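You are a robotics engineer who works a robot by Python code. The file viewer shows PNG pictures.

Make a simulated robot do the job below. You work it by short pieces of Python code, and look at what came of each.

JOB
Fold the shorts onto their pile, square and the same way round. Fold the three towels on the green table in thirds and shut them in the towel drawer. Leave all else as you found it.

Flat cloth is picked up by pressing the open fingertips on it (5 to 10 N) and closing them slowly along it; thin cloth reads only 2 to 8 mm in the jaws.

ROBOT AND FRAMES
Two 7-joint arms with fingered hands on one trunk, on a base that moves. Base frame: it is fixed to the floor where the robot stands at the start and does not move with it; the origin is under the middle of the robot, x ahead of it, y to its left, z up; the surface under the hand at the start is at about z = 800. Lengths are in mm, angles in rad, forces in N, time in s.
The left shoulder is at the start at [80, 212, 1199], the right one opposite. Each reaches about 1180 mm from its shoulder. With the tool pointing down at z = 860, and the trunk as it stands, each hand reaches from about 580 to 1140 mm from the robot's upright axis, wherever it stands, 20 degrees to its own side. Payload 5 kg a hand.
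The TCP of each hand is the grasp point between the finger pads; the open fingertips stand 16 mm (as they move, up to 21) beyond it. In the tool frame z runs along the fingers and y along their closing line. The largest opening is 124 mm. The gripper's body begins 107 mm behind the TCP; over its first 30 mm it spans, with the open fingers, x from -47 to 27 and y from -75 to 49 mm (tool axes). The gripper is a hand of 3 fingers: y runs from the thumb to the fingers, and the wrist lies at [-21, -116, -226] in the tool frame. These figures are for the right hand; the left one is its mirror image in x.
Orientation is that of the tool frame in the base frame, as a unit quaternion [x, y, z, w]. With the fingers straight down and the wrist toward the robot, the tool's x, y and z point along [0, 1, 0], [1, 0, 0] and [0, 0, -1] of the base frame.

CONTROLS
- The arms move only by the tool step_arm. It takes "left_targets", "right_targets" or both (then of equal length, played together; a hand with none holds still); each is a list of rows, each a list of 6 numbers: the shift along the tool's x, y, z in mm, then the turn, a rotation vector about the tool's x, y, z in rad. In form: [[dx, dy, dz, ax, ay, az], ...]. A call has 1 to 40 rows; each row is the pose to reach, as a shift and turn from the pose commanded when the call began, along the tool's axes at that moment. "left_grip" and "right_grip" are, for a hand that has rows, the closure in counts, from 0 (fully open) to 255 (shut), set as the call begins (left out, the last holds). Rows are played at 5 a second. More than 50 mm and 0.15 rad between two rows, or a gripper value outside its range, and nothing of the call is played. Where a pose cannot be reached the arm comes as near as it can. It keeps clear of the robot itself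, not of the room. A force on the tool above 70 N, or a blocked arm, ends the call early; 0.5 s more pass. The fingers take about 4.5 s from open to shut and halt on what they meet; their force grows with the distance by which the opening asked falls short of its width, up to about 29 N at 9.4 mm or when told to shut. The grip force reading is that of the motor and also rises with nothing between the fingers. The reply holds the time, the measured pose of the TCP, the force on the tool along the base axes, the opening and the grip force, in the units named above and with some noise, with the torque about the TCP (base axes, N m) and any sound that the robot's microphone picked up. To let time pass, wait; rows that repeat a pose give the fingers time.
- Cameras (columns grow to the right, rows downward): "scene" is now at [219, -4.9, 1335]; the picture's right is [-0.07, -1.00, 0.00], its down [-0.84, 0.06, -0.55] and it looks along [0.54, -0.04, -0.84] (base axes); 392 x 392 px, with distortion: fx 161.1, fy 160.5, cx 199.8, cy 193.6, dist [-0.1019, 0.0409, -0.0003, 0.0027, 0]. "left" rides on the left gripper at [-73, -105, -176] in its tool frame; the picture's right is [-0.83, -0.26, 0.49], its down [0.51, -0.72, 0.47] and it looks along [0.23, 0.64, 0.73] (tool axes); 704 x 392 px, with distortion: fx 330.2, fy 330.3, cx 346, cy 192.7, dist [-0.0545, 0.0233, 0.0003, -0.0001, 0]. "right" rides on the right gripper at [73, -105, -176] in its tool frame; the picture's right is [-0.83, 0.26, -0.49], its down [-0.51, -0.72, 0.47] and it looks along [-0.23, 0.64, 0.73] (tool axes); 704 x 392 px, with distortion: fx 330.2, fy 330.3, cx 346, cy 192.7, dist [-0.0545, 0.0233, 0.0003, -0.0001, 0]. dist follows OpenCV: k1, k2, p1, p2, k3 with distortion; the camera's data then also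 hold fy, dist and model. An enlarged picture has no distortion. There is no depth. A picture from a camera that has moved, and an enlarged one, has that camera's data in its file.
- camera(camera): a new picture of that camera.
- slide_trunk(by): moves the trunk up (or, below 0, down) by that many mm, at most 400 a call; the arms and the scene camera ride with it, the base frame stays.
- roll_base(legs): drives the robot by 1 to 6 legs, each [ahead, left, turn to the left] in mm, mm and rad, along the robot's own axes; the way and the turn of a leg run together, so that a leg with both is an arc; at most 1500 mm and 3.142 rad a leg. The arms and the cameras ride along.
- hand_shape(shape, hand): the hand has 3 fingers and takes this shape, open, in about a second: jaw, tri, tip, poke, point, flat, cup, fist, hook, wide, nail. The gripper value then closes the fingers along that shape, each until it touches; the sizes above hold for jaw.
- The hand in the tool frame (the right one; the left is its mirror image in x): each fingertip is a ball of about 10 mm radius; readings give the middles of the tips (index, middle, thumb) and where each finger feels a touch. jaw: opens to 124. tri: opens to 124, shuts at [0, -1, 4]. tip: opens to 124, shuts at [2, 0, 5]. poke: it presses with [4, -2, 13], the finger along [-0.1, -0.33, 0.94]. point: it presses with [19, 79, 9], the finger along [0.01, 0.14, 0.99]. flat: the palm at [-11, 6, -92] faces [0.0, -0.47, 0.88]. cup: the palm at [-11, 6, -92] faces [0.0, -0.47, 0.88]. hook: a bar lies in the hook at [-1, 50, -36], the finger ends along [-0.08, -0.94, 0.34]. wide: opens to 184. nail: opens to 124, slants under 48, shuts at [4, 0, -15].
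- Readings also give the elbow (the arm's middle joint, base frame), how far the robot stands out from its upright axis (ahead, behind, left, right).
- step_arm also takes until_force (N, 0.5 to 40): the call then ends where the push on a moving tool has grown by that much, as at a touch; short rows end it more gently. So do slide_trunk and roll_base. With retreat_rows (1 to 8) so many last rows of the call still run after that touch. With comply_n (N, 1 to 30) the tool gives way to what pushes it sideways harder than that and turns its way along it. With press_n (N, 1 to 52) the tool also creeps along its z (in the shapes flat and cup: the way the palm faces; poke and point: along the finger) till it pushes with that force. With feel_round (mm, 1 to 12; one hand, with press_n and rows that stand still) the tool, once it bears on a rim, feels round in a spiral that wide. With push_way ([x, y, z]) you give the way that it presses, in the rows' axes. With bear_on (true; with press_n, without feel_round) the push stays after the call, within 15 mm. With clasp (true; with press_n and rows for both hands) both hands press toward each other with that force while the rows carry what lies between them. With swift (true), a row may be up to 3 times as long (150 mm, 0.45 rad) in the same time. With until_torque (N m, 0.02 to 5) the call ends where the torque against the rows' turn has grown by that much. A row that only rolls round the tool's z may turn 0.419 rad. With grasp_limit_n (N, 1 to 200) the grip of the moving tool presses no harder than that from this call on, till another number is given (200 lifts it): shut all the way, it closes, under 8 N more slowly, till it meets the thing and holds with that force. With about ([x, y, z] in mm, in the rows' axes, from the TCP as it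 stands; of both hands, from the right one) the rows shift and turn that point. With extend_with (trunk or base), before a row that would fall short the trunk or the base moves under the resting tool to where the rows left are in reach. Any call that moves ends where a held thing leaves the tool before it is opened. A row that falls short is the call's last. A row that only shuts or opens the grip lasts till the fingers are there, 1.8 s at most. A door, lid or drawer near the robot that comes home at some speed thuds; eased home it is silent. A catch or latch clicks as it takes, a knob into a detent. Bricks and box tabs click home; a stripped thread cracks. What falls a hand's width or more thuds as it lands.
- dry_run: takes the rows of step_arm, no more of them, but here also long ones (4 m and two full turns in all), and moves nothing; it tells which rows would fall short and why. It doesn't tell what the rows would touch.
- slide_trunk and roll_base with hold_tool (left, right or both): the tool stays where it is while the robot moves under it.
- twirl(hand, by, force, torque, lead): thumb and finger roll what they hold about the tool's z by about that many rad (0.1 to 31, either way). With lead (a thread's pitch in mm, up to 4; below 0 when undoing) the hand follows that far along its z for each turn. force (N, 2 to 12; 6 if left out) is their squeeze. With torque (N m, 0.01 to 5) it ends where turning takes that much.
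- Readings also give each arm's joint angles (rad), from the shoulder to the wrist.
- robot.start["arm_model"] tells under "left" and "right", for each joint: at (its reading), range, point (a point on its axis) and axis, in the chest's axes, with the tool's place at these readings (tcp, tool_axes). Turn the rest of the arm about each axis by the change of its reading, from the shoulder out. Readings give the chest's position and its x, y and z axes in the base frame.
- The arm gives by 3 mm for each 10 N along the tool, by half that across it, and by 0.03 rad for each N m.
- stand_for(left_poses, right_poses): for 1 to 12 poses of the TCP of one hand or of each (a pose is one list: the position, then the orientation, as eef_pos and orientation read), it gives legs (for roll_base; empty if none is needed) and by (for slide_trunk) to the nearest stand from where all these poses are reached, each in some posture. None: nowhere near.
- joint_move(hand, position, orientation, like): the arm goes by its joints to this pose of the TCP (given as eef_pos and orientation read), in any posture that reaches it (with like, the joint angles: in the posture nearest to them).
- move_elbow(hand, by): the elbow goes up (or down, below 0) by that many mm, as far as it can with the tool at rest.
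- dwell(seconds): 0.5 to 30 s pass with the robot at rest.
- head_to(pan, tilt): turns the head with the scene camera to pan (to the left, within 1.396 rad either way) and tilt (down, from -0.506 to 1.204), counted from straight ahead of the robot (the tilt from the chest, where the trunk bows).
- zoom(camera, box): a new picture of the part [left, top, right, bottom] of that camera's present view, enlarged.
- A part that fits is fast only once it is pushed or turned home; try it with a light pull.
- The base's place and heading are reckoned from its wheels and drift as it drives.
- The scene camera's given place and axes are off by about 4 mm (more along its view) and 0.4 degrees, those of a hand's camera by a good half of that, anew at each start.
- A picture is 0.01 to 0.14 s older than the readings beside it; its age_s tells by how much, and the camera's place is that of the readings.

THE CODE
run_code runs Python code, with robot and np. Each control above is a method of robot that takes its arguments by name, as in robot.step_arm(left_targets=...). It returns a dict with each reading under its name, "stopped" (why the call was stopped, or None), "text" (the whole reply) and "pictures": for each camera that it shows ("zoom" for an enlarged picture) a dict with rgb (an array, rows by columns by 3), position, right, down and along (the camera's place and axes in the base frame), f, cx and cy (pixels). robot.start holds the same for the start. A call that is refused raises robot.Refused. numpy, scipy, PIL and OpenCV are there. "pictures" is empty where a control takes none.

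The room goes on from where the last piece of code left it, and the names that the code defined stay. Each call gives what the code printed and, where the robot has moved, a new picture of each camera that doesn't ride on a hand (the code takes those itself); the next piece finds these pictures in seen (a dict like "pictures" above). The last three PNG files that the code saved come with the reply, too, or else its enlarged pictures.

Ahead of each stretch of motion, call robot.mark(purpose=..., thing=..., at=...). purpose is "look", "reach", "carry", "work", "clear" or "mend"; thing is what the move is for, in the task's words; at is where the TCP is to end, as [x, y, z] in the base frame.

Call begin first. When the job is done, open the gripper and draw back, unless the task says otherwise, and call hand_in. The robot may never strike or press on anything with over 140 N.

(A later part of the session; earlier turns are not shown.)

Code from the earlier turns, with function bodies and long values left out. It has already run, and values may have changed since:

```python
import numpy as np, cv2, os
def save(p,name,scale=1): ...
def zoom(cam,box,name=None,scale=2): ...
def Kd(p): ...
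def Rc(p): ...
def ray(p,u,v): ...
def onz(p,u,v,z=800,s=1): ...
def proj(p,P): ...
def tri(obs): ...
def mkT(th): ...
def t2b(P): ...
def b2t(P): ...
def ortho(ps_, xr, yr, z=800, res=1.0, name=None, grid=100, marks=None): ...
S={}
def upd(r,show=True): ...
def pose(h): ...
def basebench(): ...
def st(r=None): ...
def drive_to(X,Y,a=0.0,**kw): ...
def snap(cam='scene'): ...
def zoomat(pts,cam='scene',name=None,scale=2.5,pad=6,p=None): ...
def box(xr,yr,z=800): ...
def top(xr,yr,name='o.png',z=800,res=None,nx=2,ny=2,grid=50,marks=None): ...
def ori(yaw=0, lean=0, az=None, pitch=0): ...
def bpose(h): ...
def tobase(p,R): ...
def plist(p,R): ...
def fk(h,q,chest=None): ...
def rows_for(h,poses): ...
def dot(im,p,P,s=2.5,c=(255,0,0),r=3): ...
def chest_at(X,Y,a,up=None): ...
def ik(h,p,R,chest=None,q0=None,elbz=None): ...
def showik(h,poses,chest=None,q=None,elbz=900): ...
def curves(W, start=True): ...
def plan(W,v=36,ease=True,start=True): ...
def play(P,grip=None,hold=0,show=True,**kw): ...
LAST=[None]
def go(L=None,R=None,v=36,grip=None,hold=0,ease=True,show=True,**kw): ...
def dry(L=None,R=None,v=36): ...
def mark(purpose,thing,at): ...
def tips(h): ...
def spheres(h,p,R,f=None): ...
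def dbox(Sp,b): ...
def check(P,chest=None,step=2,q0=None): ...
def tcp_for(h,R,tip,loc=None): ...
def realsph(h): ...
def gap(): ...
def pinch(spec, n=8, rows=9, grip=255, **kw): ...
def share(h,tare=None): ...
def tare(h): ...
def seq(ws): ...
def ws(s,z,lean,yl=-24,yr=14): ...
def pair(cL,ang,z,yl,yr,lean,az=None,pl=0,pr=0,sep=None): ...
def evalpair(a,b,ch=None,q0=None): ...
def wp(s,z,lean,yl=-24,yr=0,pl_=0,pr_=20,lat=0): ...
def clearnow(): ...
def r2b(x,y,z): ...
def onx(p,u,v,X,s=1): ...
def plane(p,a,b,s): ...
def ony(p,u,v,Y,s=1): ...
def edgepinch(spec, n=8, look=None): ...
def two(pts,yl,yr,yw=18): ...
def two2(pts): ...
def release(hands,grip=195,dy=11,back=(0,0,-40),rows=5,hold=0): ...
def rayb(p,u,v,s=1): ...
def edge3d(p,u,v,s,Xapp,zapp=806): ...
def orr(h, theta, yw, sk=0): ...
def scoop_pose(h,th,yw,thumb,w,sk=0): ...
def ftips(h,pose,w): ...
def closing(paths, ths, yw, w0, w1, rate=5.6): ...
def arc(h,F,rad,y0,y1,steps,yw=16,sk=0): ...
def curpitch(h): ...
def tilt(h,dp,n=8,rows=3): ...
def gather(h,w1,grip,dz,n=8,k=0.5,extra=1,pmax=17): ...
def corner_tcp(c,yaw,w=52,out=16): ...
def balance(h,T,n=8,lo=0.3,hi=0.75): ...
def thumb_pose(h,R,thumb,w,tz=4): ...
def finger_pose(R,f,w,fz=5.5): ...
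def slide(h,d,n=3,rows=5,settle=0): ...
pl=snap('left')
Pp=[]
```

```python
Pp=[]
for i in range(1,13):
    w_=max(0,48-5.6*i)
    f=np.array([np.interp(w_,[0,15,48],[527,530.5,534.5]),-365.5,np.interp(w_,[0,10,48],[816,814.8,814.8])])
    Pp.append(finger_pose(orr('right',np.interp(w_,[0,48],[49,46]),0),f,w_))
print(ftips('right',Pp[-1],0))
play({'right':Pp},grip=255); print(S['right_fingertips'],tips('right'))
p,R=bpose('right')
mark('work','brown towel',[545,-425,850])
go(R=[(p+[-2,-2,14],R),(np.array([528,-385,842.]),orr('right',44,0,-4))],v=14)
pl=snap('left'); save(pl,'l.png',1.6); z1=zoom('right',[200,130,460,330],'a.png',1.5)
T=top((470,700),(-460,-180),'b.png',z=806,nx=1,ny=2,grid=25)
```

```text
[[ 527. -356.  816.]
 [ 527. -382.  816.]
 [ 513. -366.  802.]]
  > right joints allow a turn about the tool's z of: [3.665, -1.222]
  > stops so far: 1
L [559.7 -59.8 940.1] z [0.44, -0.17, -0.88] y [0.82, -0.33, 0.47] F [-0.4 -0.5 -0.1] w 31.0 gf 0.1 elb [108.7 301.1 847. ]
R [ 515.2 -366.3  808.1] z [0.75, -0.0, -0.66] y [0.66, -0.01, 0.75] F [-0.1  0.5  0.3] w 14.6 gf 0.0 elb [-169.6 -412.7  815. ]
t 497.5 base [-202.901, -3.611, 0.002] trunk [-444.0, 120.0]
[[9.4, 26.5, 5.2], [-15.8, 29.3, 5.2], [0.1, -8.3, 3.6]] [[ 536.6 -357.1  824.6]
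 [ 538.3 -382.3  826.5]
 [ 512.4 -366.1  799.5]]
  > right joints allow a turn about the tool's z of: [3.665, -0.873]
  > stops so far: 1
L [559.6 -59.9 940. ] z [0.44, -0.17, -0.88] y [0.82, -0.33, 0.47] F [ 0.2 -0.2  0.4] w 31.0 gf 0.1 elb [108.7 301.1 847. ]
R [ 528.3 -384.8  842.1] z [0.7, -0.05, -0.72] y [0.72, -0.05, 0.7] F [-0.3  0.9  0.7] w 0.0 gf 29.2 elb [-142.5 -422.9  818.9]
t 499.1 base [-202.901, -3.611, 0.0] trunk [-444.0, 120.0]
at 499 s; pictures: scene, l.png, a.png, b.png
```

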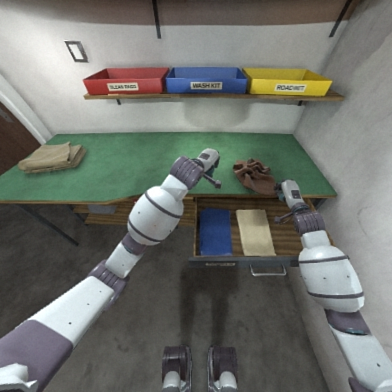

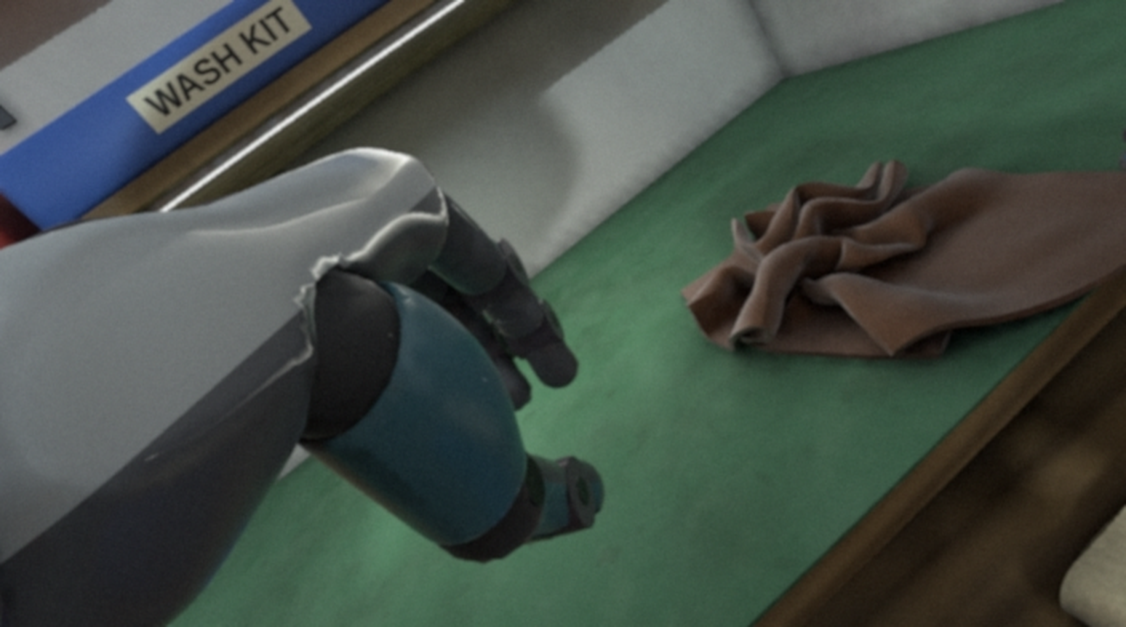

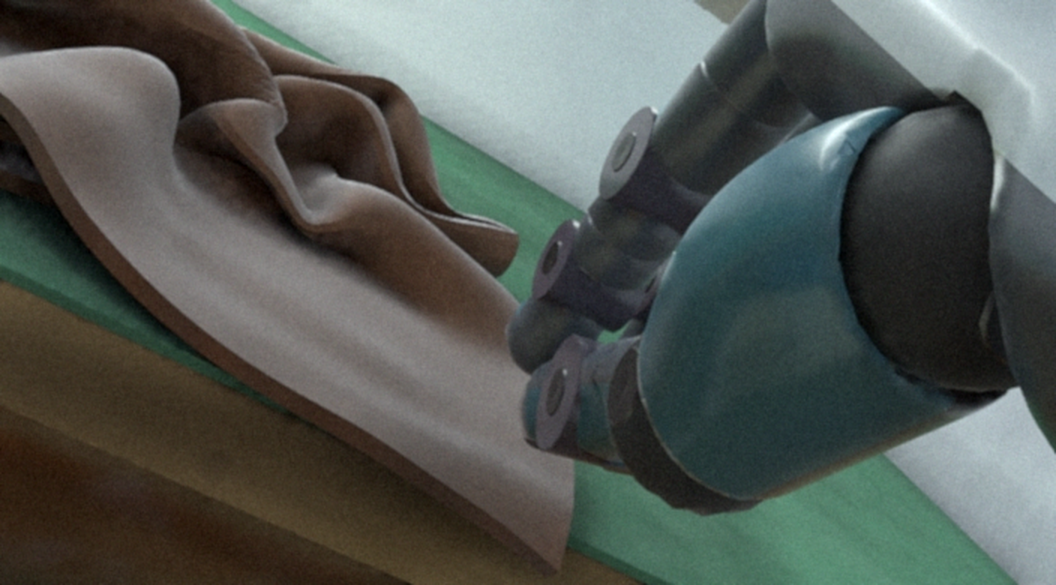

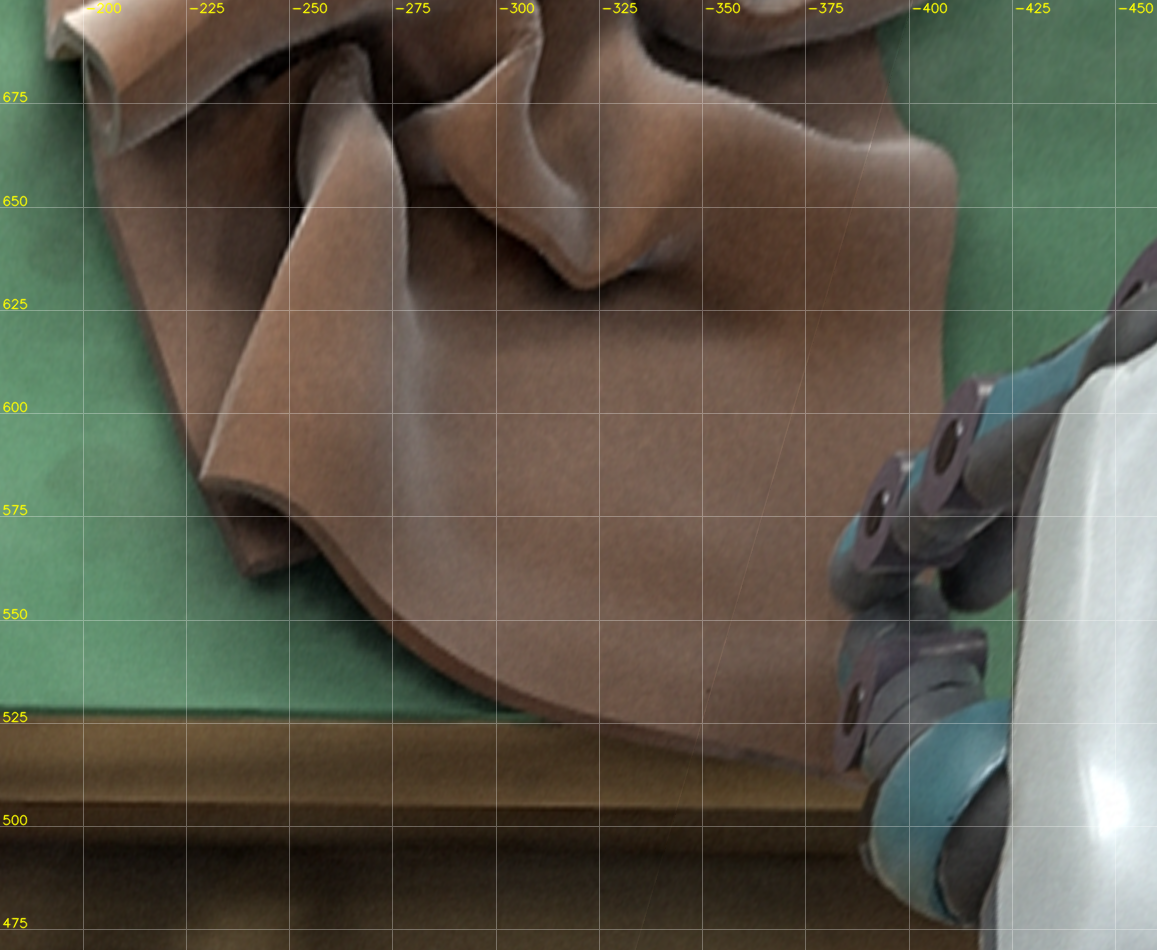

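```python
pr=snap('right'); print('corner',[np.round(b2t(onz(z1,557,570,z,1.5))).tolist() for z in (803,806)],'edge',[np.round(b2t(onz(z1,620,580,z,1.5))).tolist() for z in (803,806)])
yw=0; thb=36
mark('mend','brown towel corner',[523,-374,817])
W={'right':[scoop_pose('right',40,0,(492,-378,822),46),scoop_pose('right',thb,0,(488,-375,792),46),scoop_pose('right',thb,0,(503,-374,784),46),scoop_pose('right',thb,0,(519,-374,784),46)]}
P=plan(W,v=11); print(len(P['right'])); check(P)
play(P,grip=158); print(tips('right'))
z1=zoom('right',[240,150,460,320],'a.png',1.5)
z3=zoomat(box((480,580),(-420,-320),808),name='c.png',scale=2.2,pad=2)
```

```text
corner [[522.0, -402.0, 803.0], [516.0, -399.0, 806.0]] edge [[531.0, -423.0, 803.0], [525.0, -419.0, 806.0]]
10
right ik err 0.0 margin 0.49 end elbow [-113.3 -461.7  840. ]
   ('right', 'table') (13, 'row', 9, 'sph', 11)
   ('right', 'drawerfront') (34, 'row', 9, 'sph', 18)
   ('right', 'drawerfront2') (58, 'row', 9, 'sph', 18)
  > right joints allow a turn about the tool's z of: [4.014, -0.698]
  > stops so far: 1
L [559.8 -59.8 940.1] z [0.44, -0.17, -0.88] y [0.82, -0.33, 0.47] F [-0.1 -0.3  0.7] w 31.0 gf 0.1 elb [109.7 300.5 846.9]
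R [ 543.5 -374.6  806.9] z [0.59, -0.0, -0.81] y [0.81, 0.0, 0.59] F [-0.5  0.9  0.6] w 47.4 gf 0.0 elb [-113.1 -460.4  840.1]
t 501.5 base [-202.901, -3.611, 0.0] trunk [-444.0, 120.0]
[[ 573.4 -366.2  821.7]
 [ 572.7 -389.6  822.1]
 [ 517.7 -374.3  783.7]]
at 502 s; pictures: scene, a.png, c.png
```

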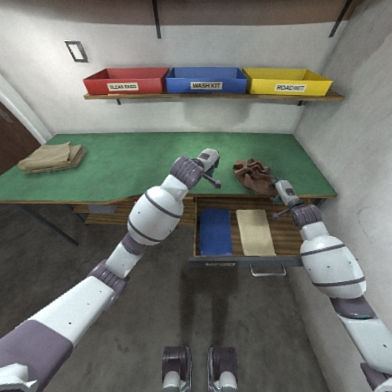

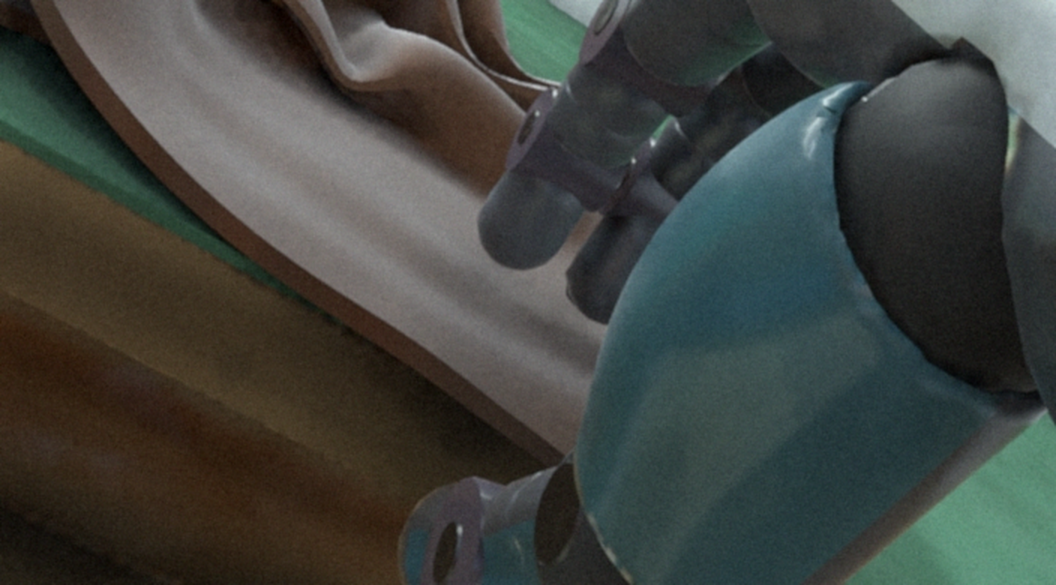

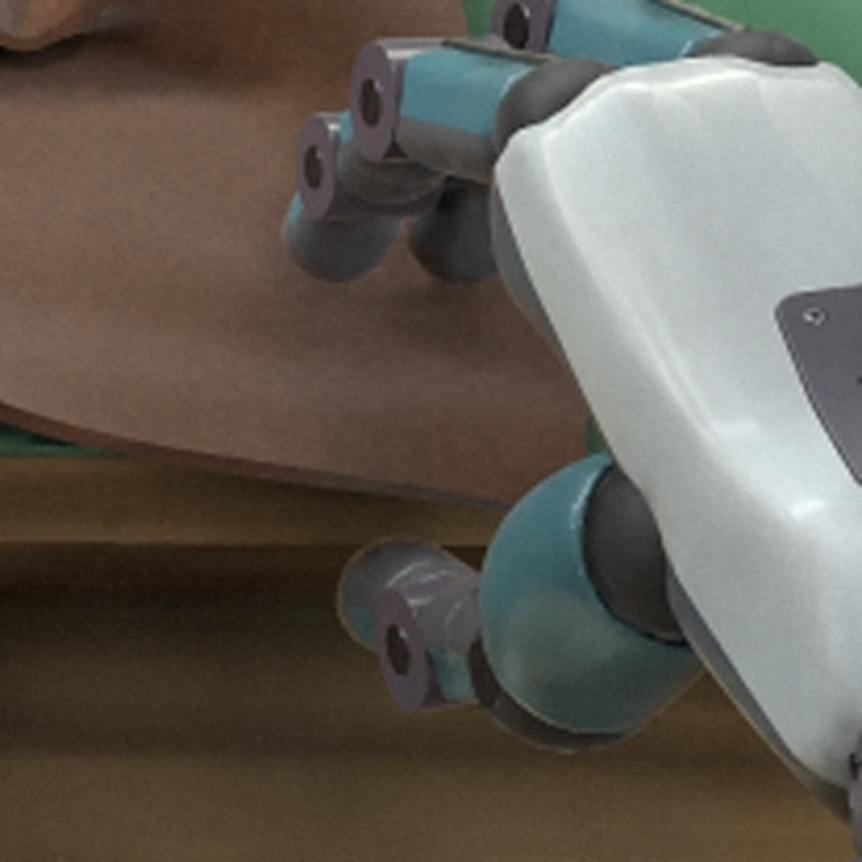

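```python
go(R=[(bpose('right')[0]+[0,0,-5.5],bpose('right')[1])],v=6,show=False)
slide('right',[0,0,-1.5],6,1,4); print(tips('right'))
if not LAST[0]['stopped'] and S['right_wrist_force'][2]>4:
    slide('right',[-35,-2,0],6,9); print(tips('right'))
z1=zoom('right',[240,150,460,320],'a.png',1.5)
z3=zoomat(box((480,580),(-420,-320),808),name='c.png',scale=2.2,pad=2)
T=top((470,700),(-460,-180),'b.png',z=806,nx=1,ny=2,grid=25)
```

```text
> right joints allow a turn about the tool's z of: [4.014, -0.698]
  > stops so far: 1
L [559.2 -59.8 940.2] z [0.44, -0.17, -0.88] y [0.82, -0.33, 0.47] F [ 0.1 -0.3  0.8] w 31.0 gf 0.1 elb [108.9 301.2 846.9]
R [ 542.7 -374.4  799.7] z [0.59, -0.01, -0.81] y [0.81, -0.0, 0.59] F [-0.7  0.6  5.6] w 46.8 gf 0.1 elb [-116.5 -457.2  836.9]
t 503.4 base [-202.901, -3.611, 0.0] trunk [-444.0, 120.0]
[[ 572.9 -365.7  815.5]
 [ 572.6 -389.8  816.2]
 [ 517.1 -374.1  776.3]]
  > right joints allow a turn about the tool's z of: [3.665, -0.698]
  > stops so far: 1
L [559.5 -59.5 940.1] z [0.44, -0.17, -0.88] y [0.82, -0.33, 0.47] F [-0.1 -0.4  0.7] w 31.0 gf 0.0 elb [108.9 301.2 846.9]
R [ 509.  -376.2  799.4] z [0.59, -0.01, -0.81] y [0.81, 0.0, 0.59] F [4.2 1.7 5.8] w 47.7 gf 0.0 elb [-150.1 -461.4  838.9]
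t 505.7 base [-202.901, -3.611, 0.002] trunk [-444.0, 120.0]
[[ 536.6 -366.8  814.3]
 [ 538.6 -390.8  815.9]
 [ 483.4 -375.9  776. ]]
at 506 s; pictures: scene, a.png, c.png, b.png
```

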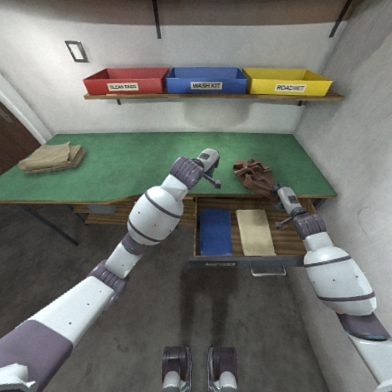

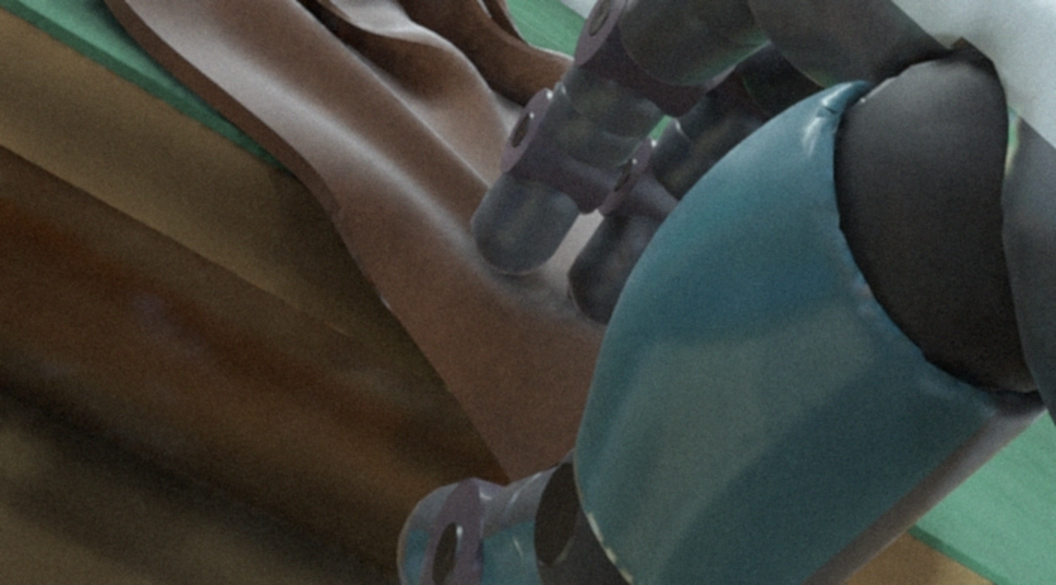

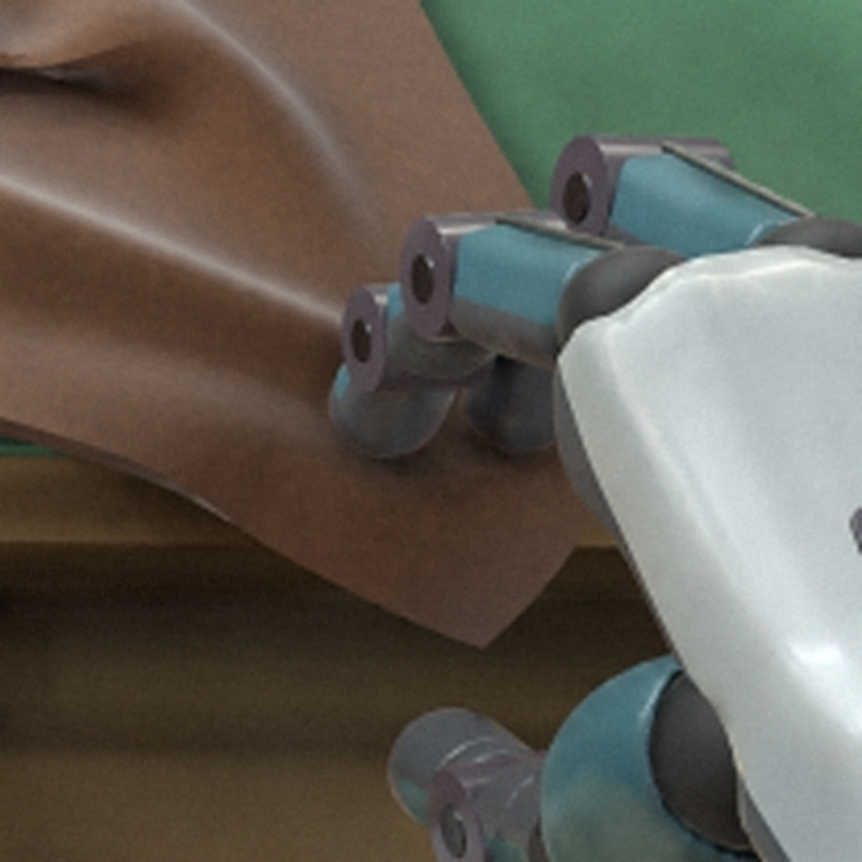

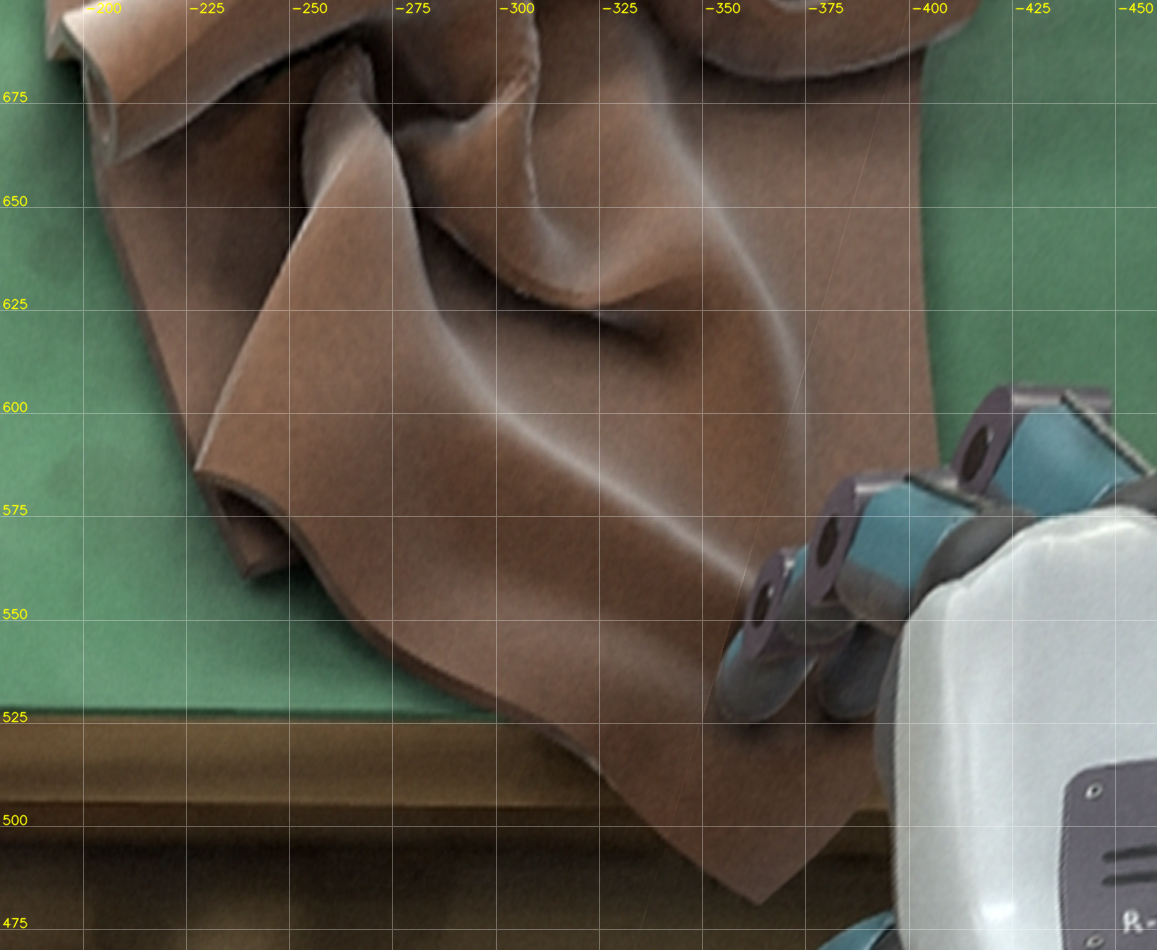

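```python
oc=b2t(snap()['position'])
Xa=lambda y: np.interp(y,[-364,-343,-322,-300],[481,497,515,527])
for u,v in [(340,225),(385,300),(450,400),(510,480)]: print(edge3d(z1,u,v,1.5,Xa))
print(tips('right'))
```

```text
(array([ 501.2, -329.7,  811.5]), array([ 505.8, -332.7,  806. ]))
(array([ 498.8, -343.1,  804.6]), array([ 497.6, -342.3,  806. ]))
(array([ 495.5, -362.2,  795.6]), array([ 487.1, -356. ,  806. ]))
(array([ 496. , -380.6,  787.2]), array([ 481., -369.,  806.]))
[[ 536.6 -366.8  814.3]
 [ 538.6 -390.8  815.9]
 [ 483.4 -375.9  776. ]]
at 506 s; pictures: none, as the robot has not moved
```

```python
W={'right':[scoop_pose('right',41,0,(480,-378,772),60),scoop_pose('right',47,0,(490,-380,762),62),scoop_pose('right',47,0,(516,-380,762),62)]}
P=plan(W,v=12); print(len(P['right'])); check(P)
p,R=bpose('right'); P['right']=[(p+[0,0,6],R)]+P['right']
play(P,grip=128,show=False); print(tips('right'),S['right_gripper_width'])
yw=0
if not LAST[0]['stopped']:
    play(closing({'right':[(62,(516,-380,762)),(40,(510,-380,781)),(20,(508,-380,798)),(0,(511,-380,812))]},{'right':47},0,S['right_gripper_width'],0),grip=255,hold=3)
print(S['right_fingertips'])
z1=zoom('right',[240,150,460,320],'a.png',1.5)
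z3=zoomat(box((480,580),(-420,-320),808),name='c.png',scale=2.2,pad=2)
```

```text
9
right ik err 0.0 margin 0.54 end elbow [-143.  -426.6  820.4]
   ('right', 'table') (13, 'row', 8, 'sph', 11)
   ('right', 'drawerfront') (15, 'row', 8, 'sph', 18)
   ('right', 'drawerfront2') (40, 'row', 8, 'sph', 17)
   ('right', 'handle') (52, 'row', 8, 'sph', 18)
[[ 572.1 -370.8  818.4]
 [ 571.4 -395.3  817.4]
 [ 514.3 -379.3  758.2]] 61.4
  > right joints allow a turn about the tool's z of: [3.665, -1.047]
  > stops so far: 1
L [559.6 -59.7 940.1] z [0.44, -0.17, -0.88] y [0.82, -0.33, 0.47] F [-0.4 -0.2  0. ] w 31.0 gf 0.1 elb [108.8 300.9 846.9]
R [ 514.9 -379.8  822. ] z [0.73, 0.0, -0.69] y [0.69, -0.0, 0.73] F [-0.3  0.8  0.5] w 0.0 gf 28.6 elb [-165.3 -436.8  826. ]
t 511.4 base [-202.901, -3.611, 0.002] trunk [-444.0, 120.0]
[[10.2, 1.8, 5.1], [-14.9, -1.5, 3.6], [-0.6, -7.2, 4.0]]
at 512 s; pictures: scene, a.png, c.png
```

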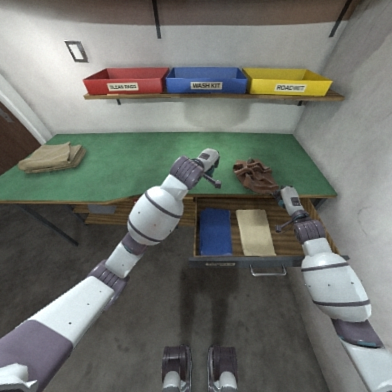

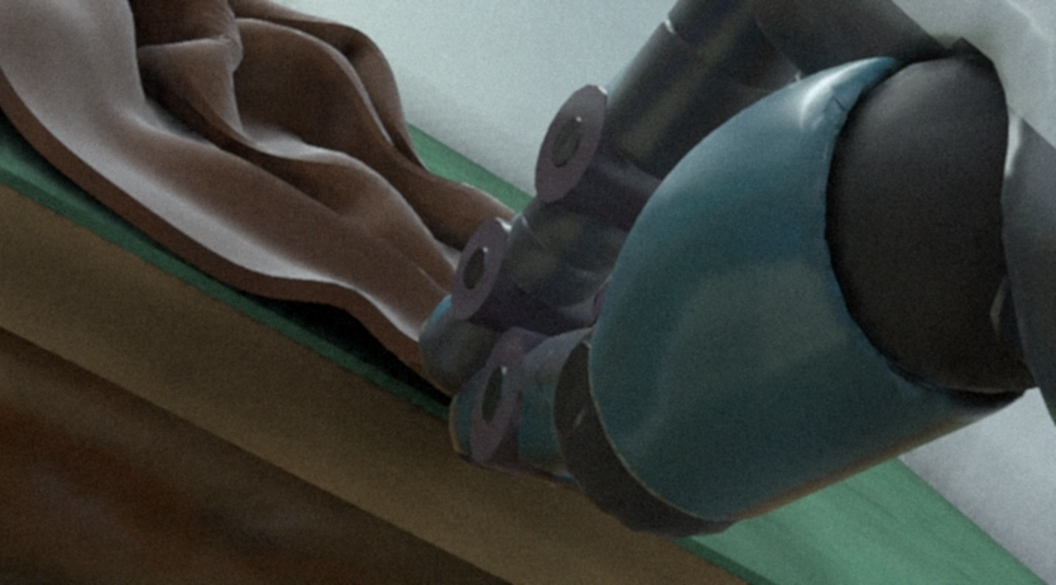

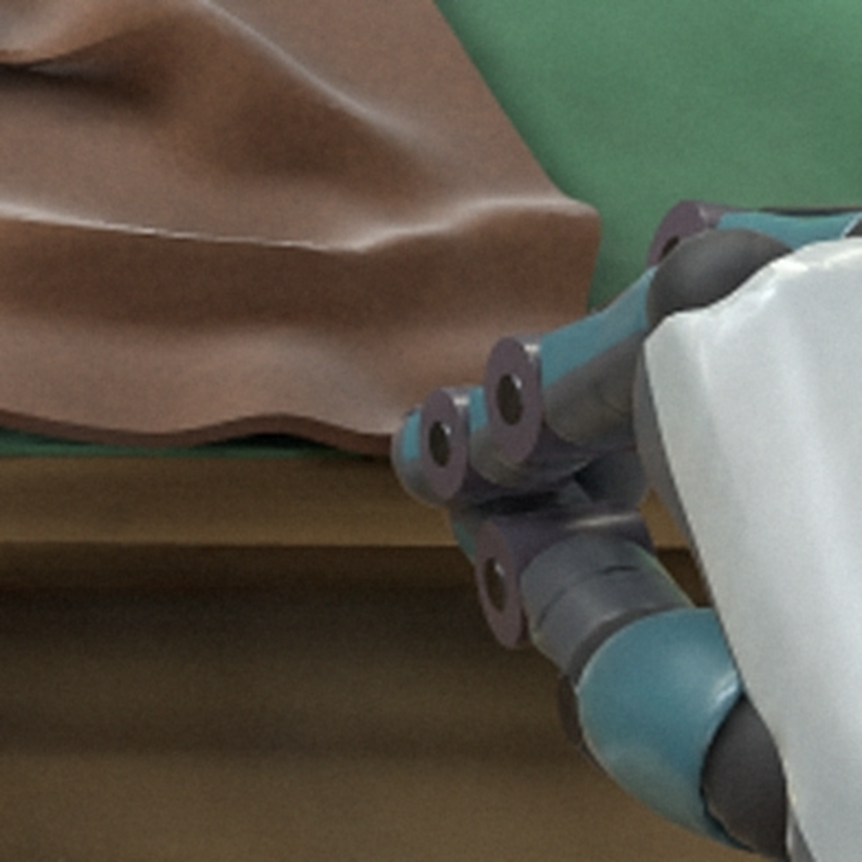

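```python
W={'right':[finger_pose(orr('right',42,0),(522,-380,838),30),finger_pose(orr('right',38,0),(548,-380,850),47)]}
P=plan(W,v=7); print(len(P['right'])); check(P)
play(P,grip=157); print(tips('right'))
pl=snap('left'); save(pl,'l.png',1.6); z1=zoom('right',[200,150,460,350],'a.png',1.5)
T=top((470,700),(-460,-180),'b.png',z=806,nx=1,ny=2,grid=25,marks=tips('right'))
```

```text
9
right ik err 0.0 margin 0.50 end elbow [-139.  -469.6  844.3]
   ('right', 'table') (43, 'row', 8, 'sph', 11)
   ('right', 'drawerfront') (50, 'row', 0, 'sph', 18)
  > right joints allow a turn about the tool's z of: [3.316, -0.698]
  > stops so far: 1
L [559.7 -59.8 940.1] z [0.44, -0.17, -0.88] y [0.82, -0.33, 0.47] F [-0.5 -0.4  0.7] w 31.0 gf 0.1 elb [108.8 300.9 846.9]
R [ 518.  -380.4  833.9] z [0.62, -0.01, -0.79] y [0.79, -0.0, 0.62] F [-0.3  0.9  0.6] w 45.3 gf 0.0 elb [-140.  -466.   842.2]
t 513.8 base [-202.901, -3.611, 0.002] trunk [-444.0, 120.0]
[[ 547.2 -371.7  850.2]
 [ 548.  -396.6  850.9]
 [ 493.5 -380.3  810.3]]
at 514 s; pictures: scene, l.png, a.png, b.png
```

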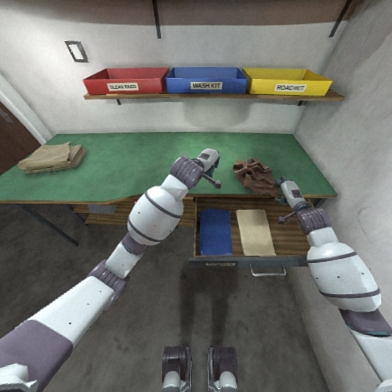

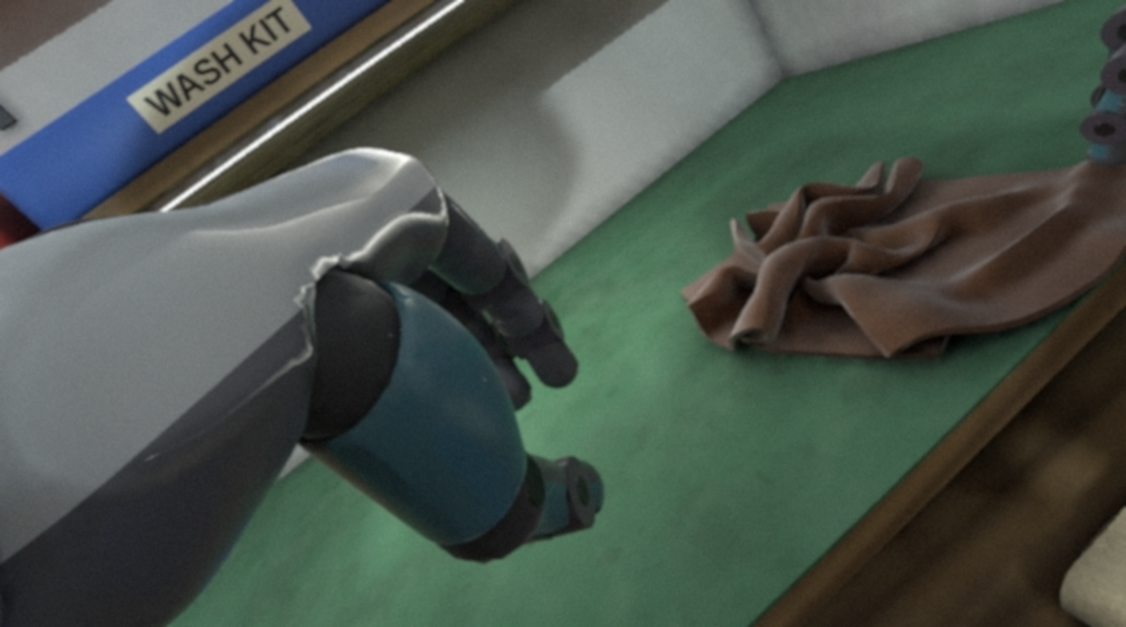

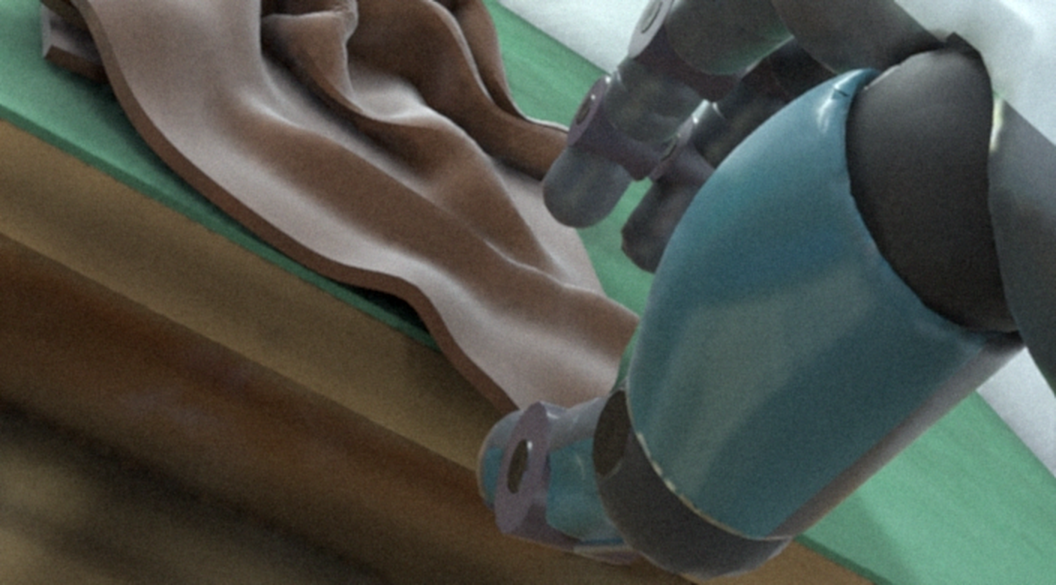

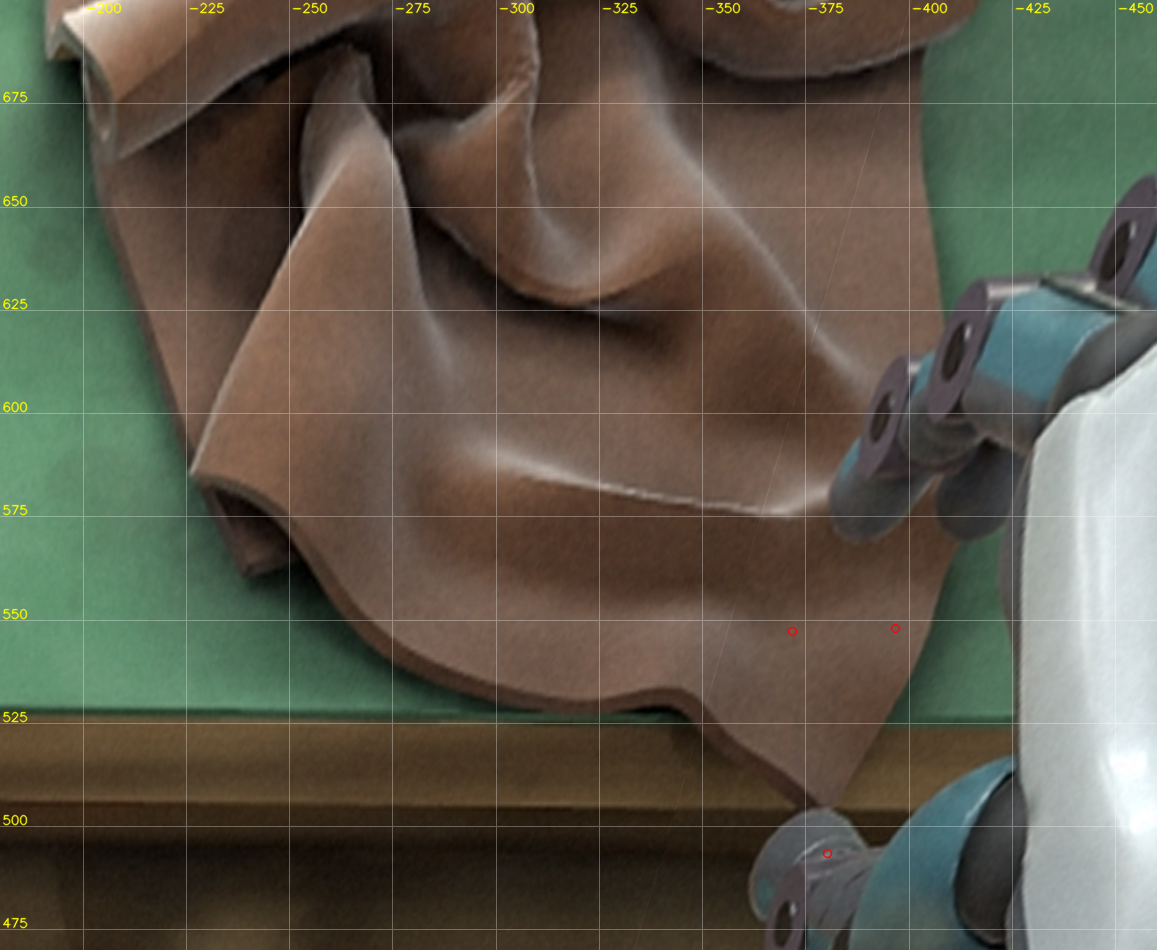

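```python
W={'right':[scoop_pose('right',43,0,(484,-380,795),56),scoop_pose('right',47,0,(494,-380,784),56),scoop_pose('right',47,0,(519,-380,784),56)]}
P=plan(W,v=13); print(len(P['right'])); check(P)
play(P,grip=139,show=False); print(tips('right'),S['right_gripper_width'])
z3=zoomat(box((480,580),(-420,-320),808),name='b.png',scale=2.2,pad=2)
if not LAST[0]['stopped']:
    play(closing({'right':[(56,(519,-380,784)),(36,(517,-380,794)),(18,(516,-380,802)),(0,(516,-380,810))]},{'right':47},0,S['right_gripper_width'],0),grip=255,hold=3)
print(S['right_fingertips'])
z1=zoom('right',[240,150,460,320],'a.png',1.5)
z3=zoomat(box((480,580),(-420,-320),808),name='c.png',scale=2.2,pad=2)
```

```text
8
right ik err 0.0 margin 0.51 end elbow [-139.7 -432.   823. ]
   ('right', 'table') (13, 'row', 7, 'sph', 11)
   ('right', 'drawerfront') (23, 'row', 7, 'sph', 18)
   ('right', 'drawerfront2') (49, 'row', 7, 'sph', 18)
[[ 572.2 -370.5  838. ]
 [ 571.7 -396.3  837.7]
 [ 519.7 -379.9  783.1]] 55.2
  > right joints allow a turn about the tool's z of: [3.665, -1.047]
  > stops so far: 1
L [559.6 -59.7 940.1] z [0.44, -0.17, -0.88] y [0.82, -0.33, 0.47] F [-0.4 -0.4  0.9] w 31.0 gf 0.1 elb [108.6 300.9 847. ]
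R [ 519.3 -380.1  820.5] z [0.73, -0.0, -0.68] y [0.68, 0.0, 0.73] F [0.  0.5 0.6] w 0.0 gf 28.9 elb [-161.7 -433.9  825. ]
t 518.7 base [-202.901, -3.611, 0.002] trunk [-444.0, 120.0]
[[9.0, 5.8, 5.8], [-15.5, 5.2, 4.4], [-1.6, -10.1, 4.5]]
at 519 s; pictures: scene, b.png, a.png, c.png
```

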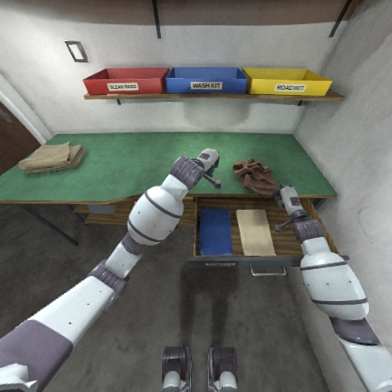

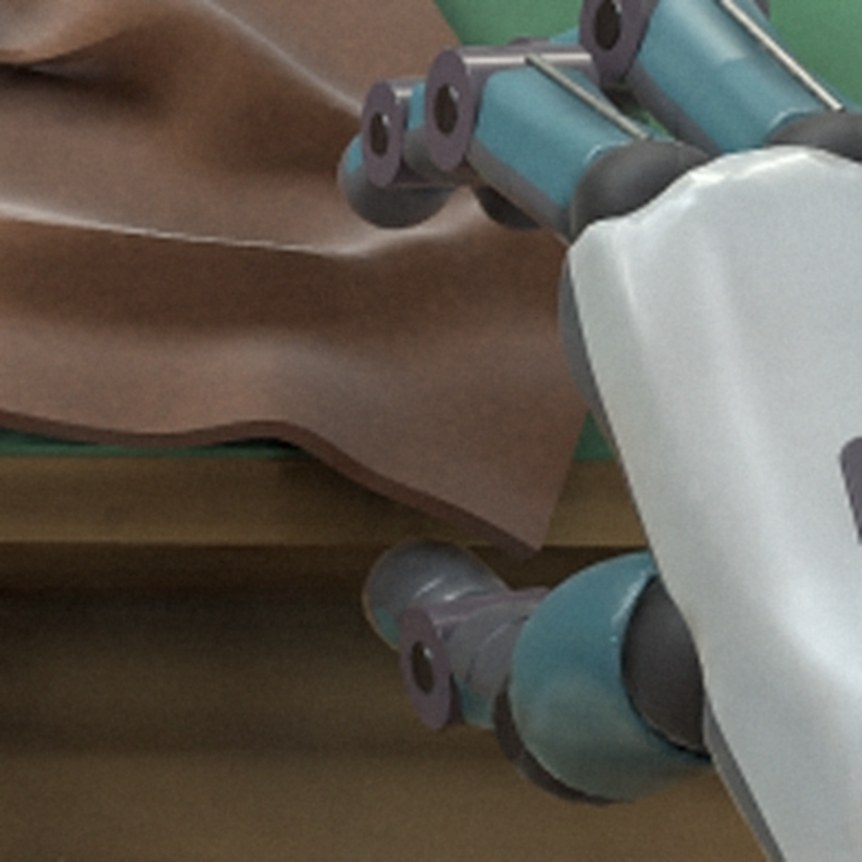

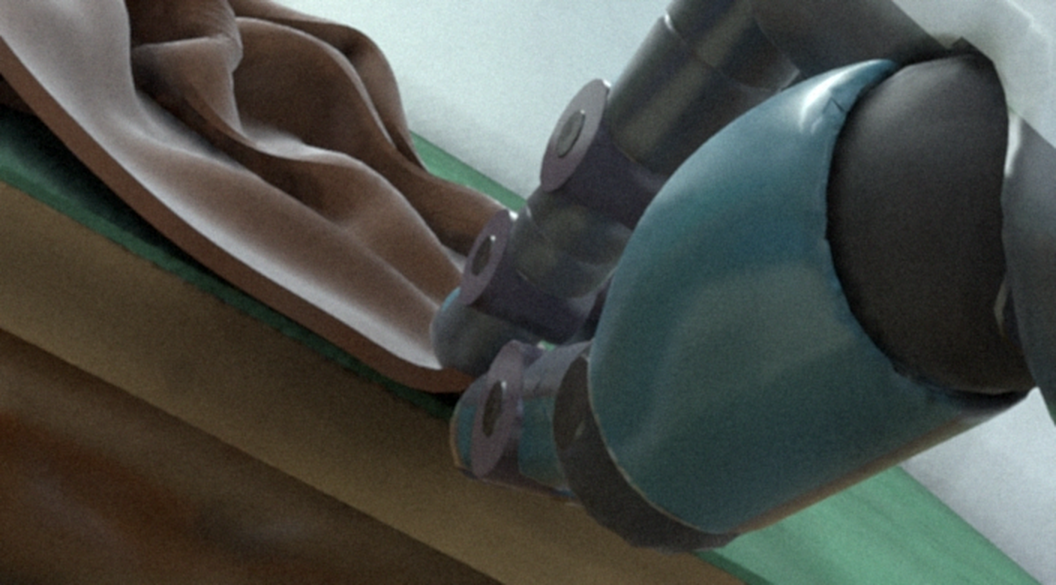

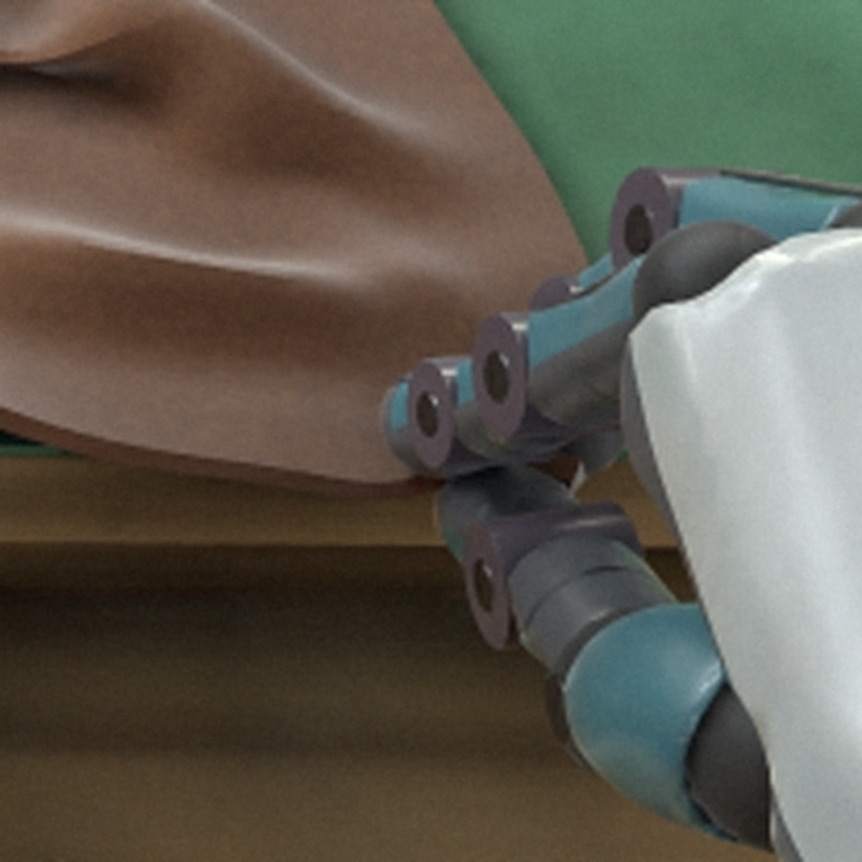

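```python
T_=top((450,900),(-520,-100),name='a.png',z=806)
save(snap('right'),'b.png',1.6)
save(snap('scene'),'c.png',2.4)
st(); clearnow()
```

```text
L [559.6 -59.7 940.1] z [0.44, -0.17, -0.88] y [0.82, -0.33, 0.47] F [-0.4 -0.4  0.9] w 31.0 gf 0.1 elb [108.6 300.9 847. ]
R [ 519.3 -380.1  820.5] z [0.73, -0.0, -0.68] y [0.68, 0.0, 0.73] F [0.  0.5 0.6] w 0.0 gf 28.9 elb [-161.7 -433.9  825. ]
t 518.7 base [-202.901, -3.611, 0.002] trunk [-444.0, 120.0]
at 519 s; pictures: a.png, b.png, c.png
```

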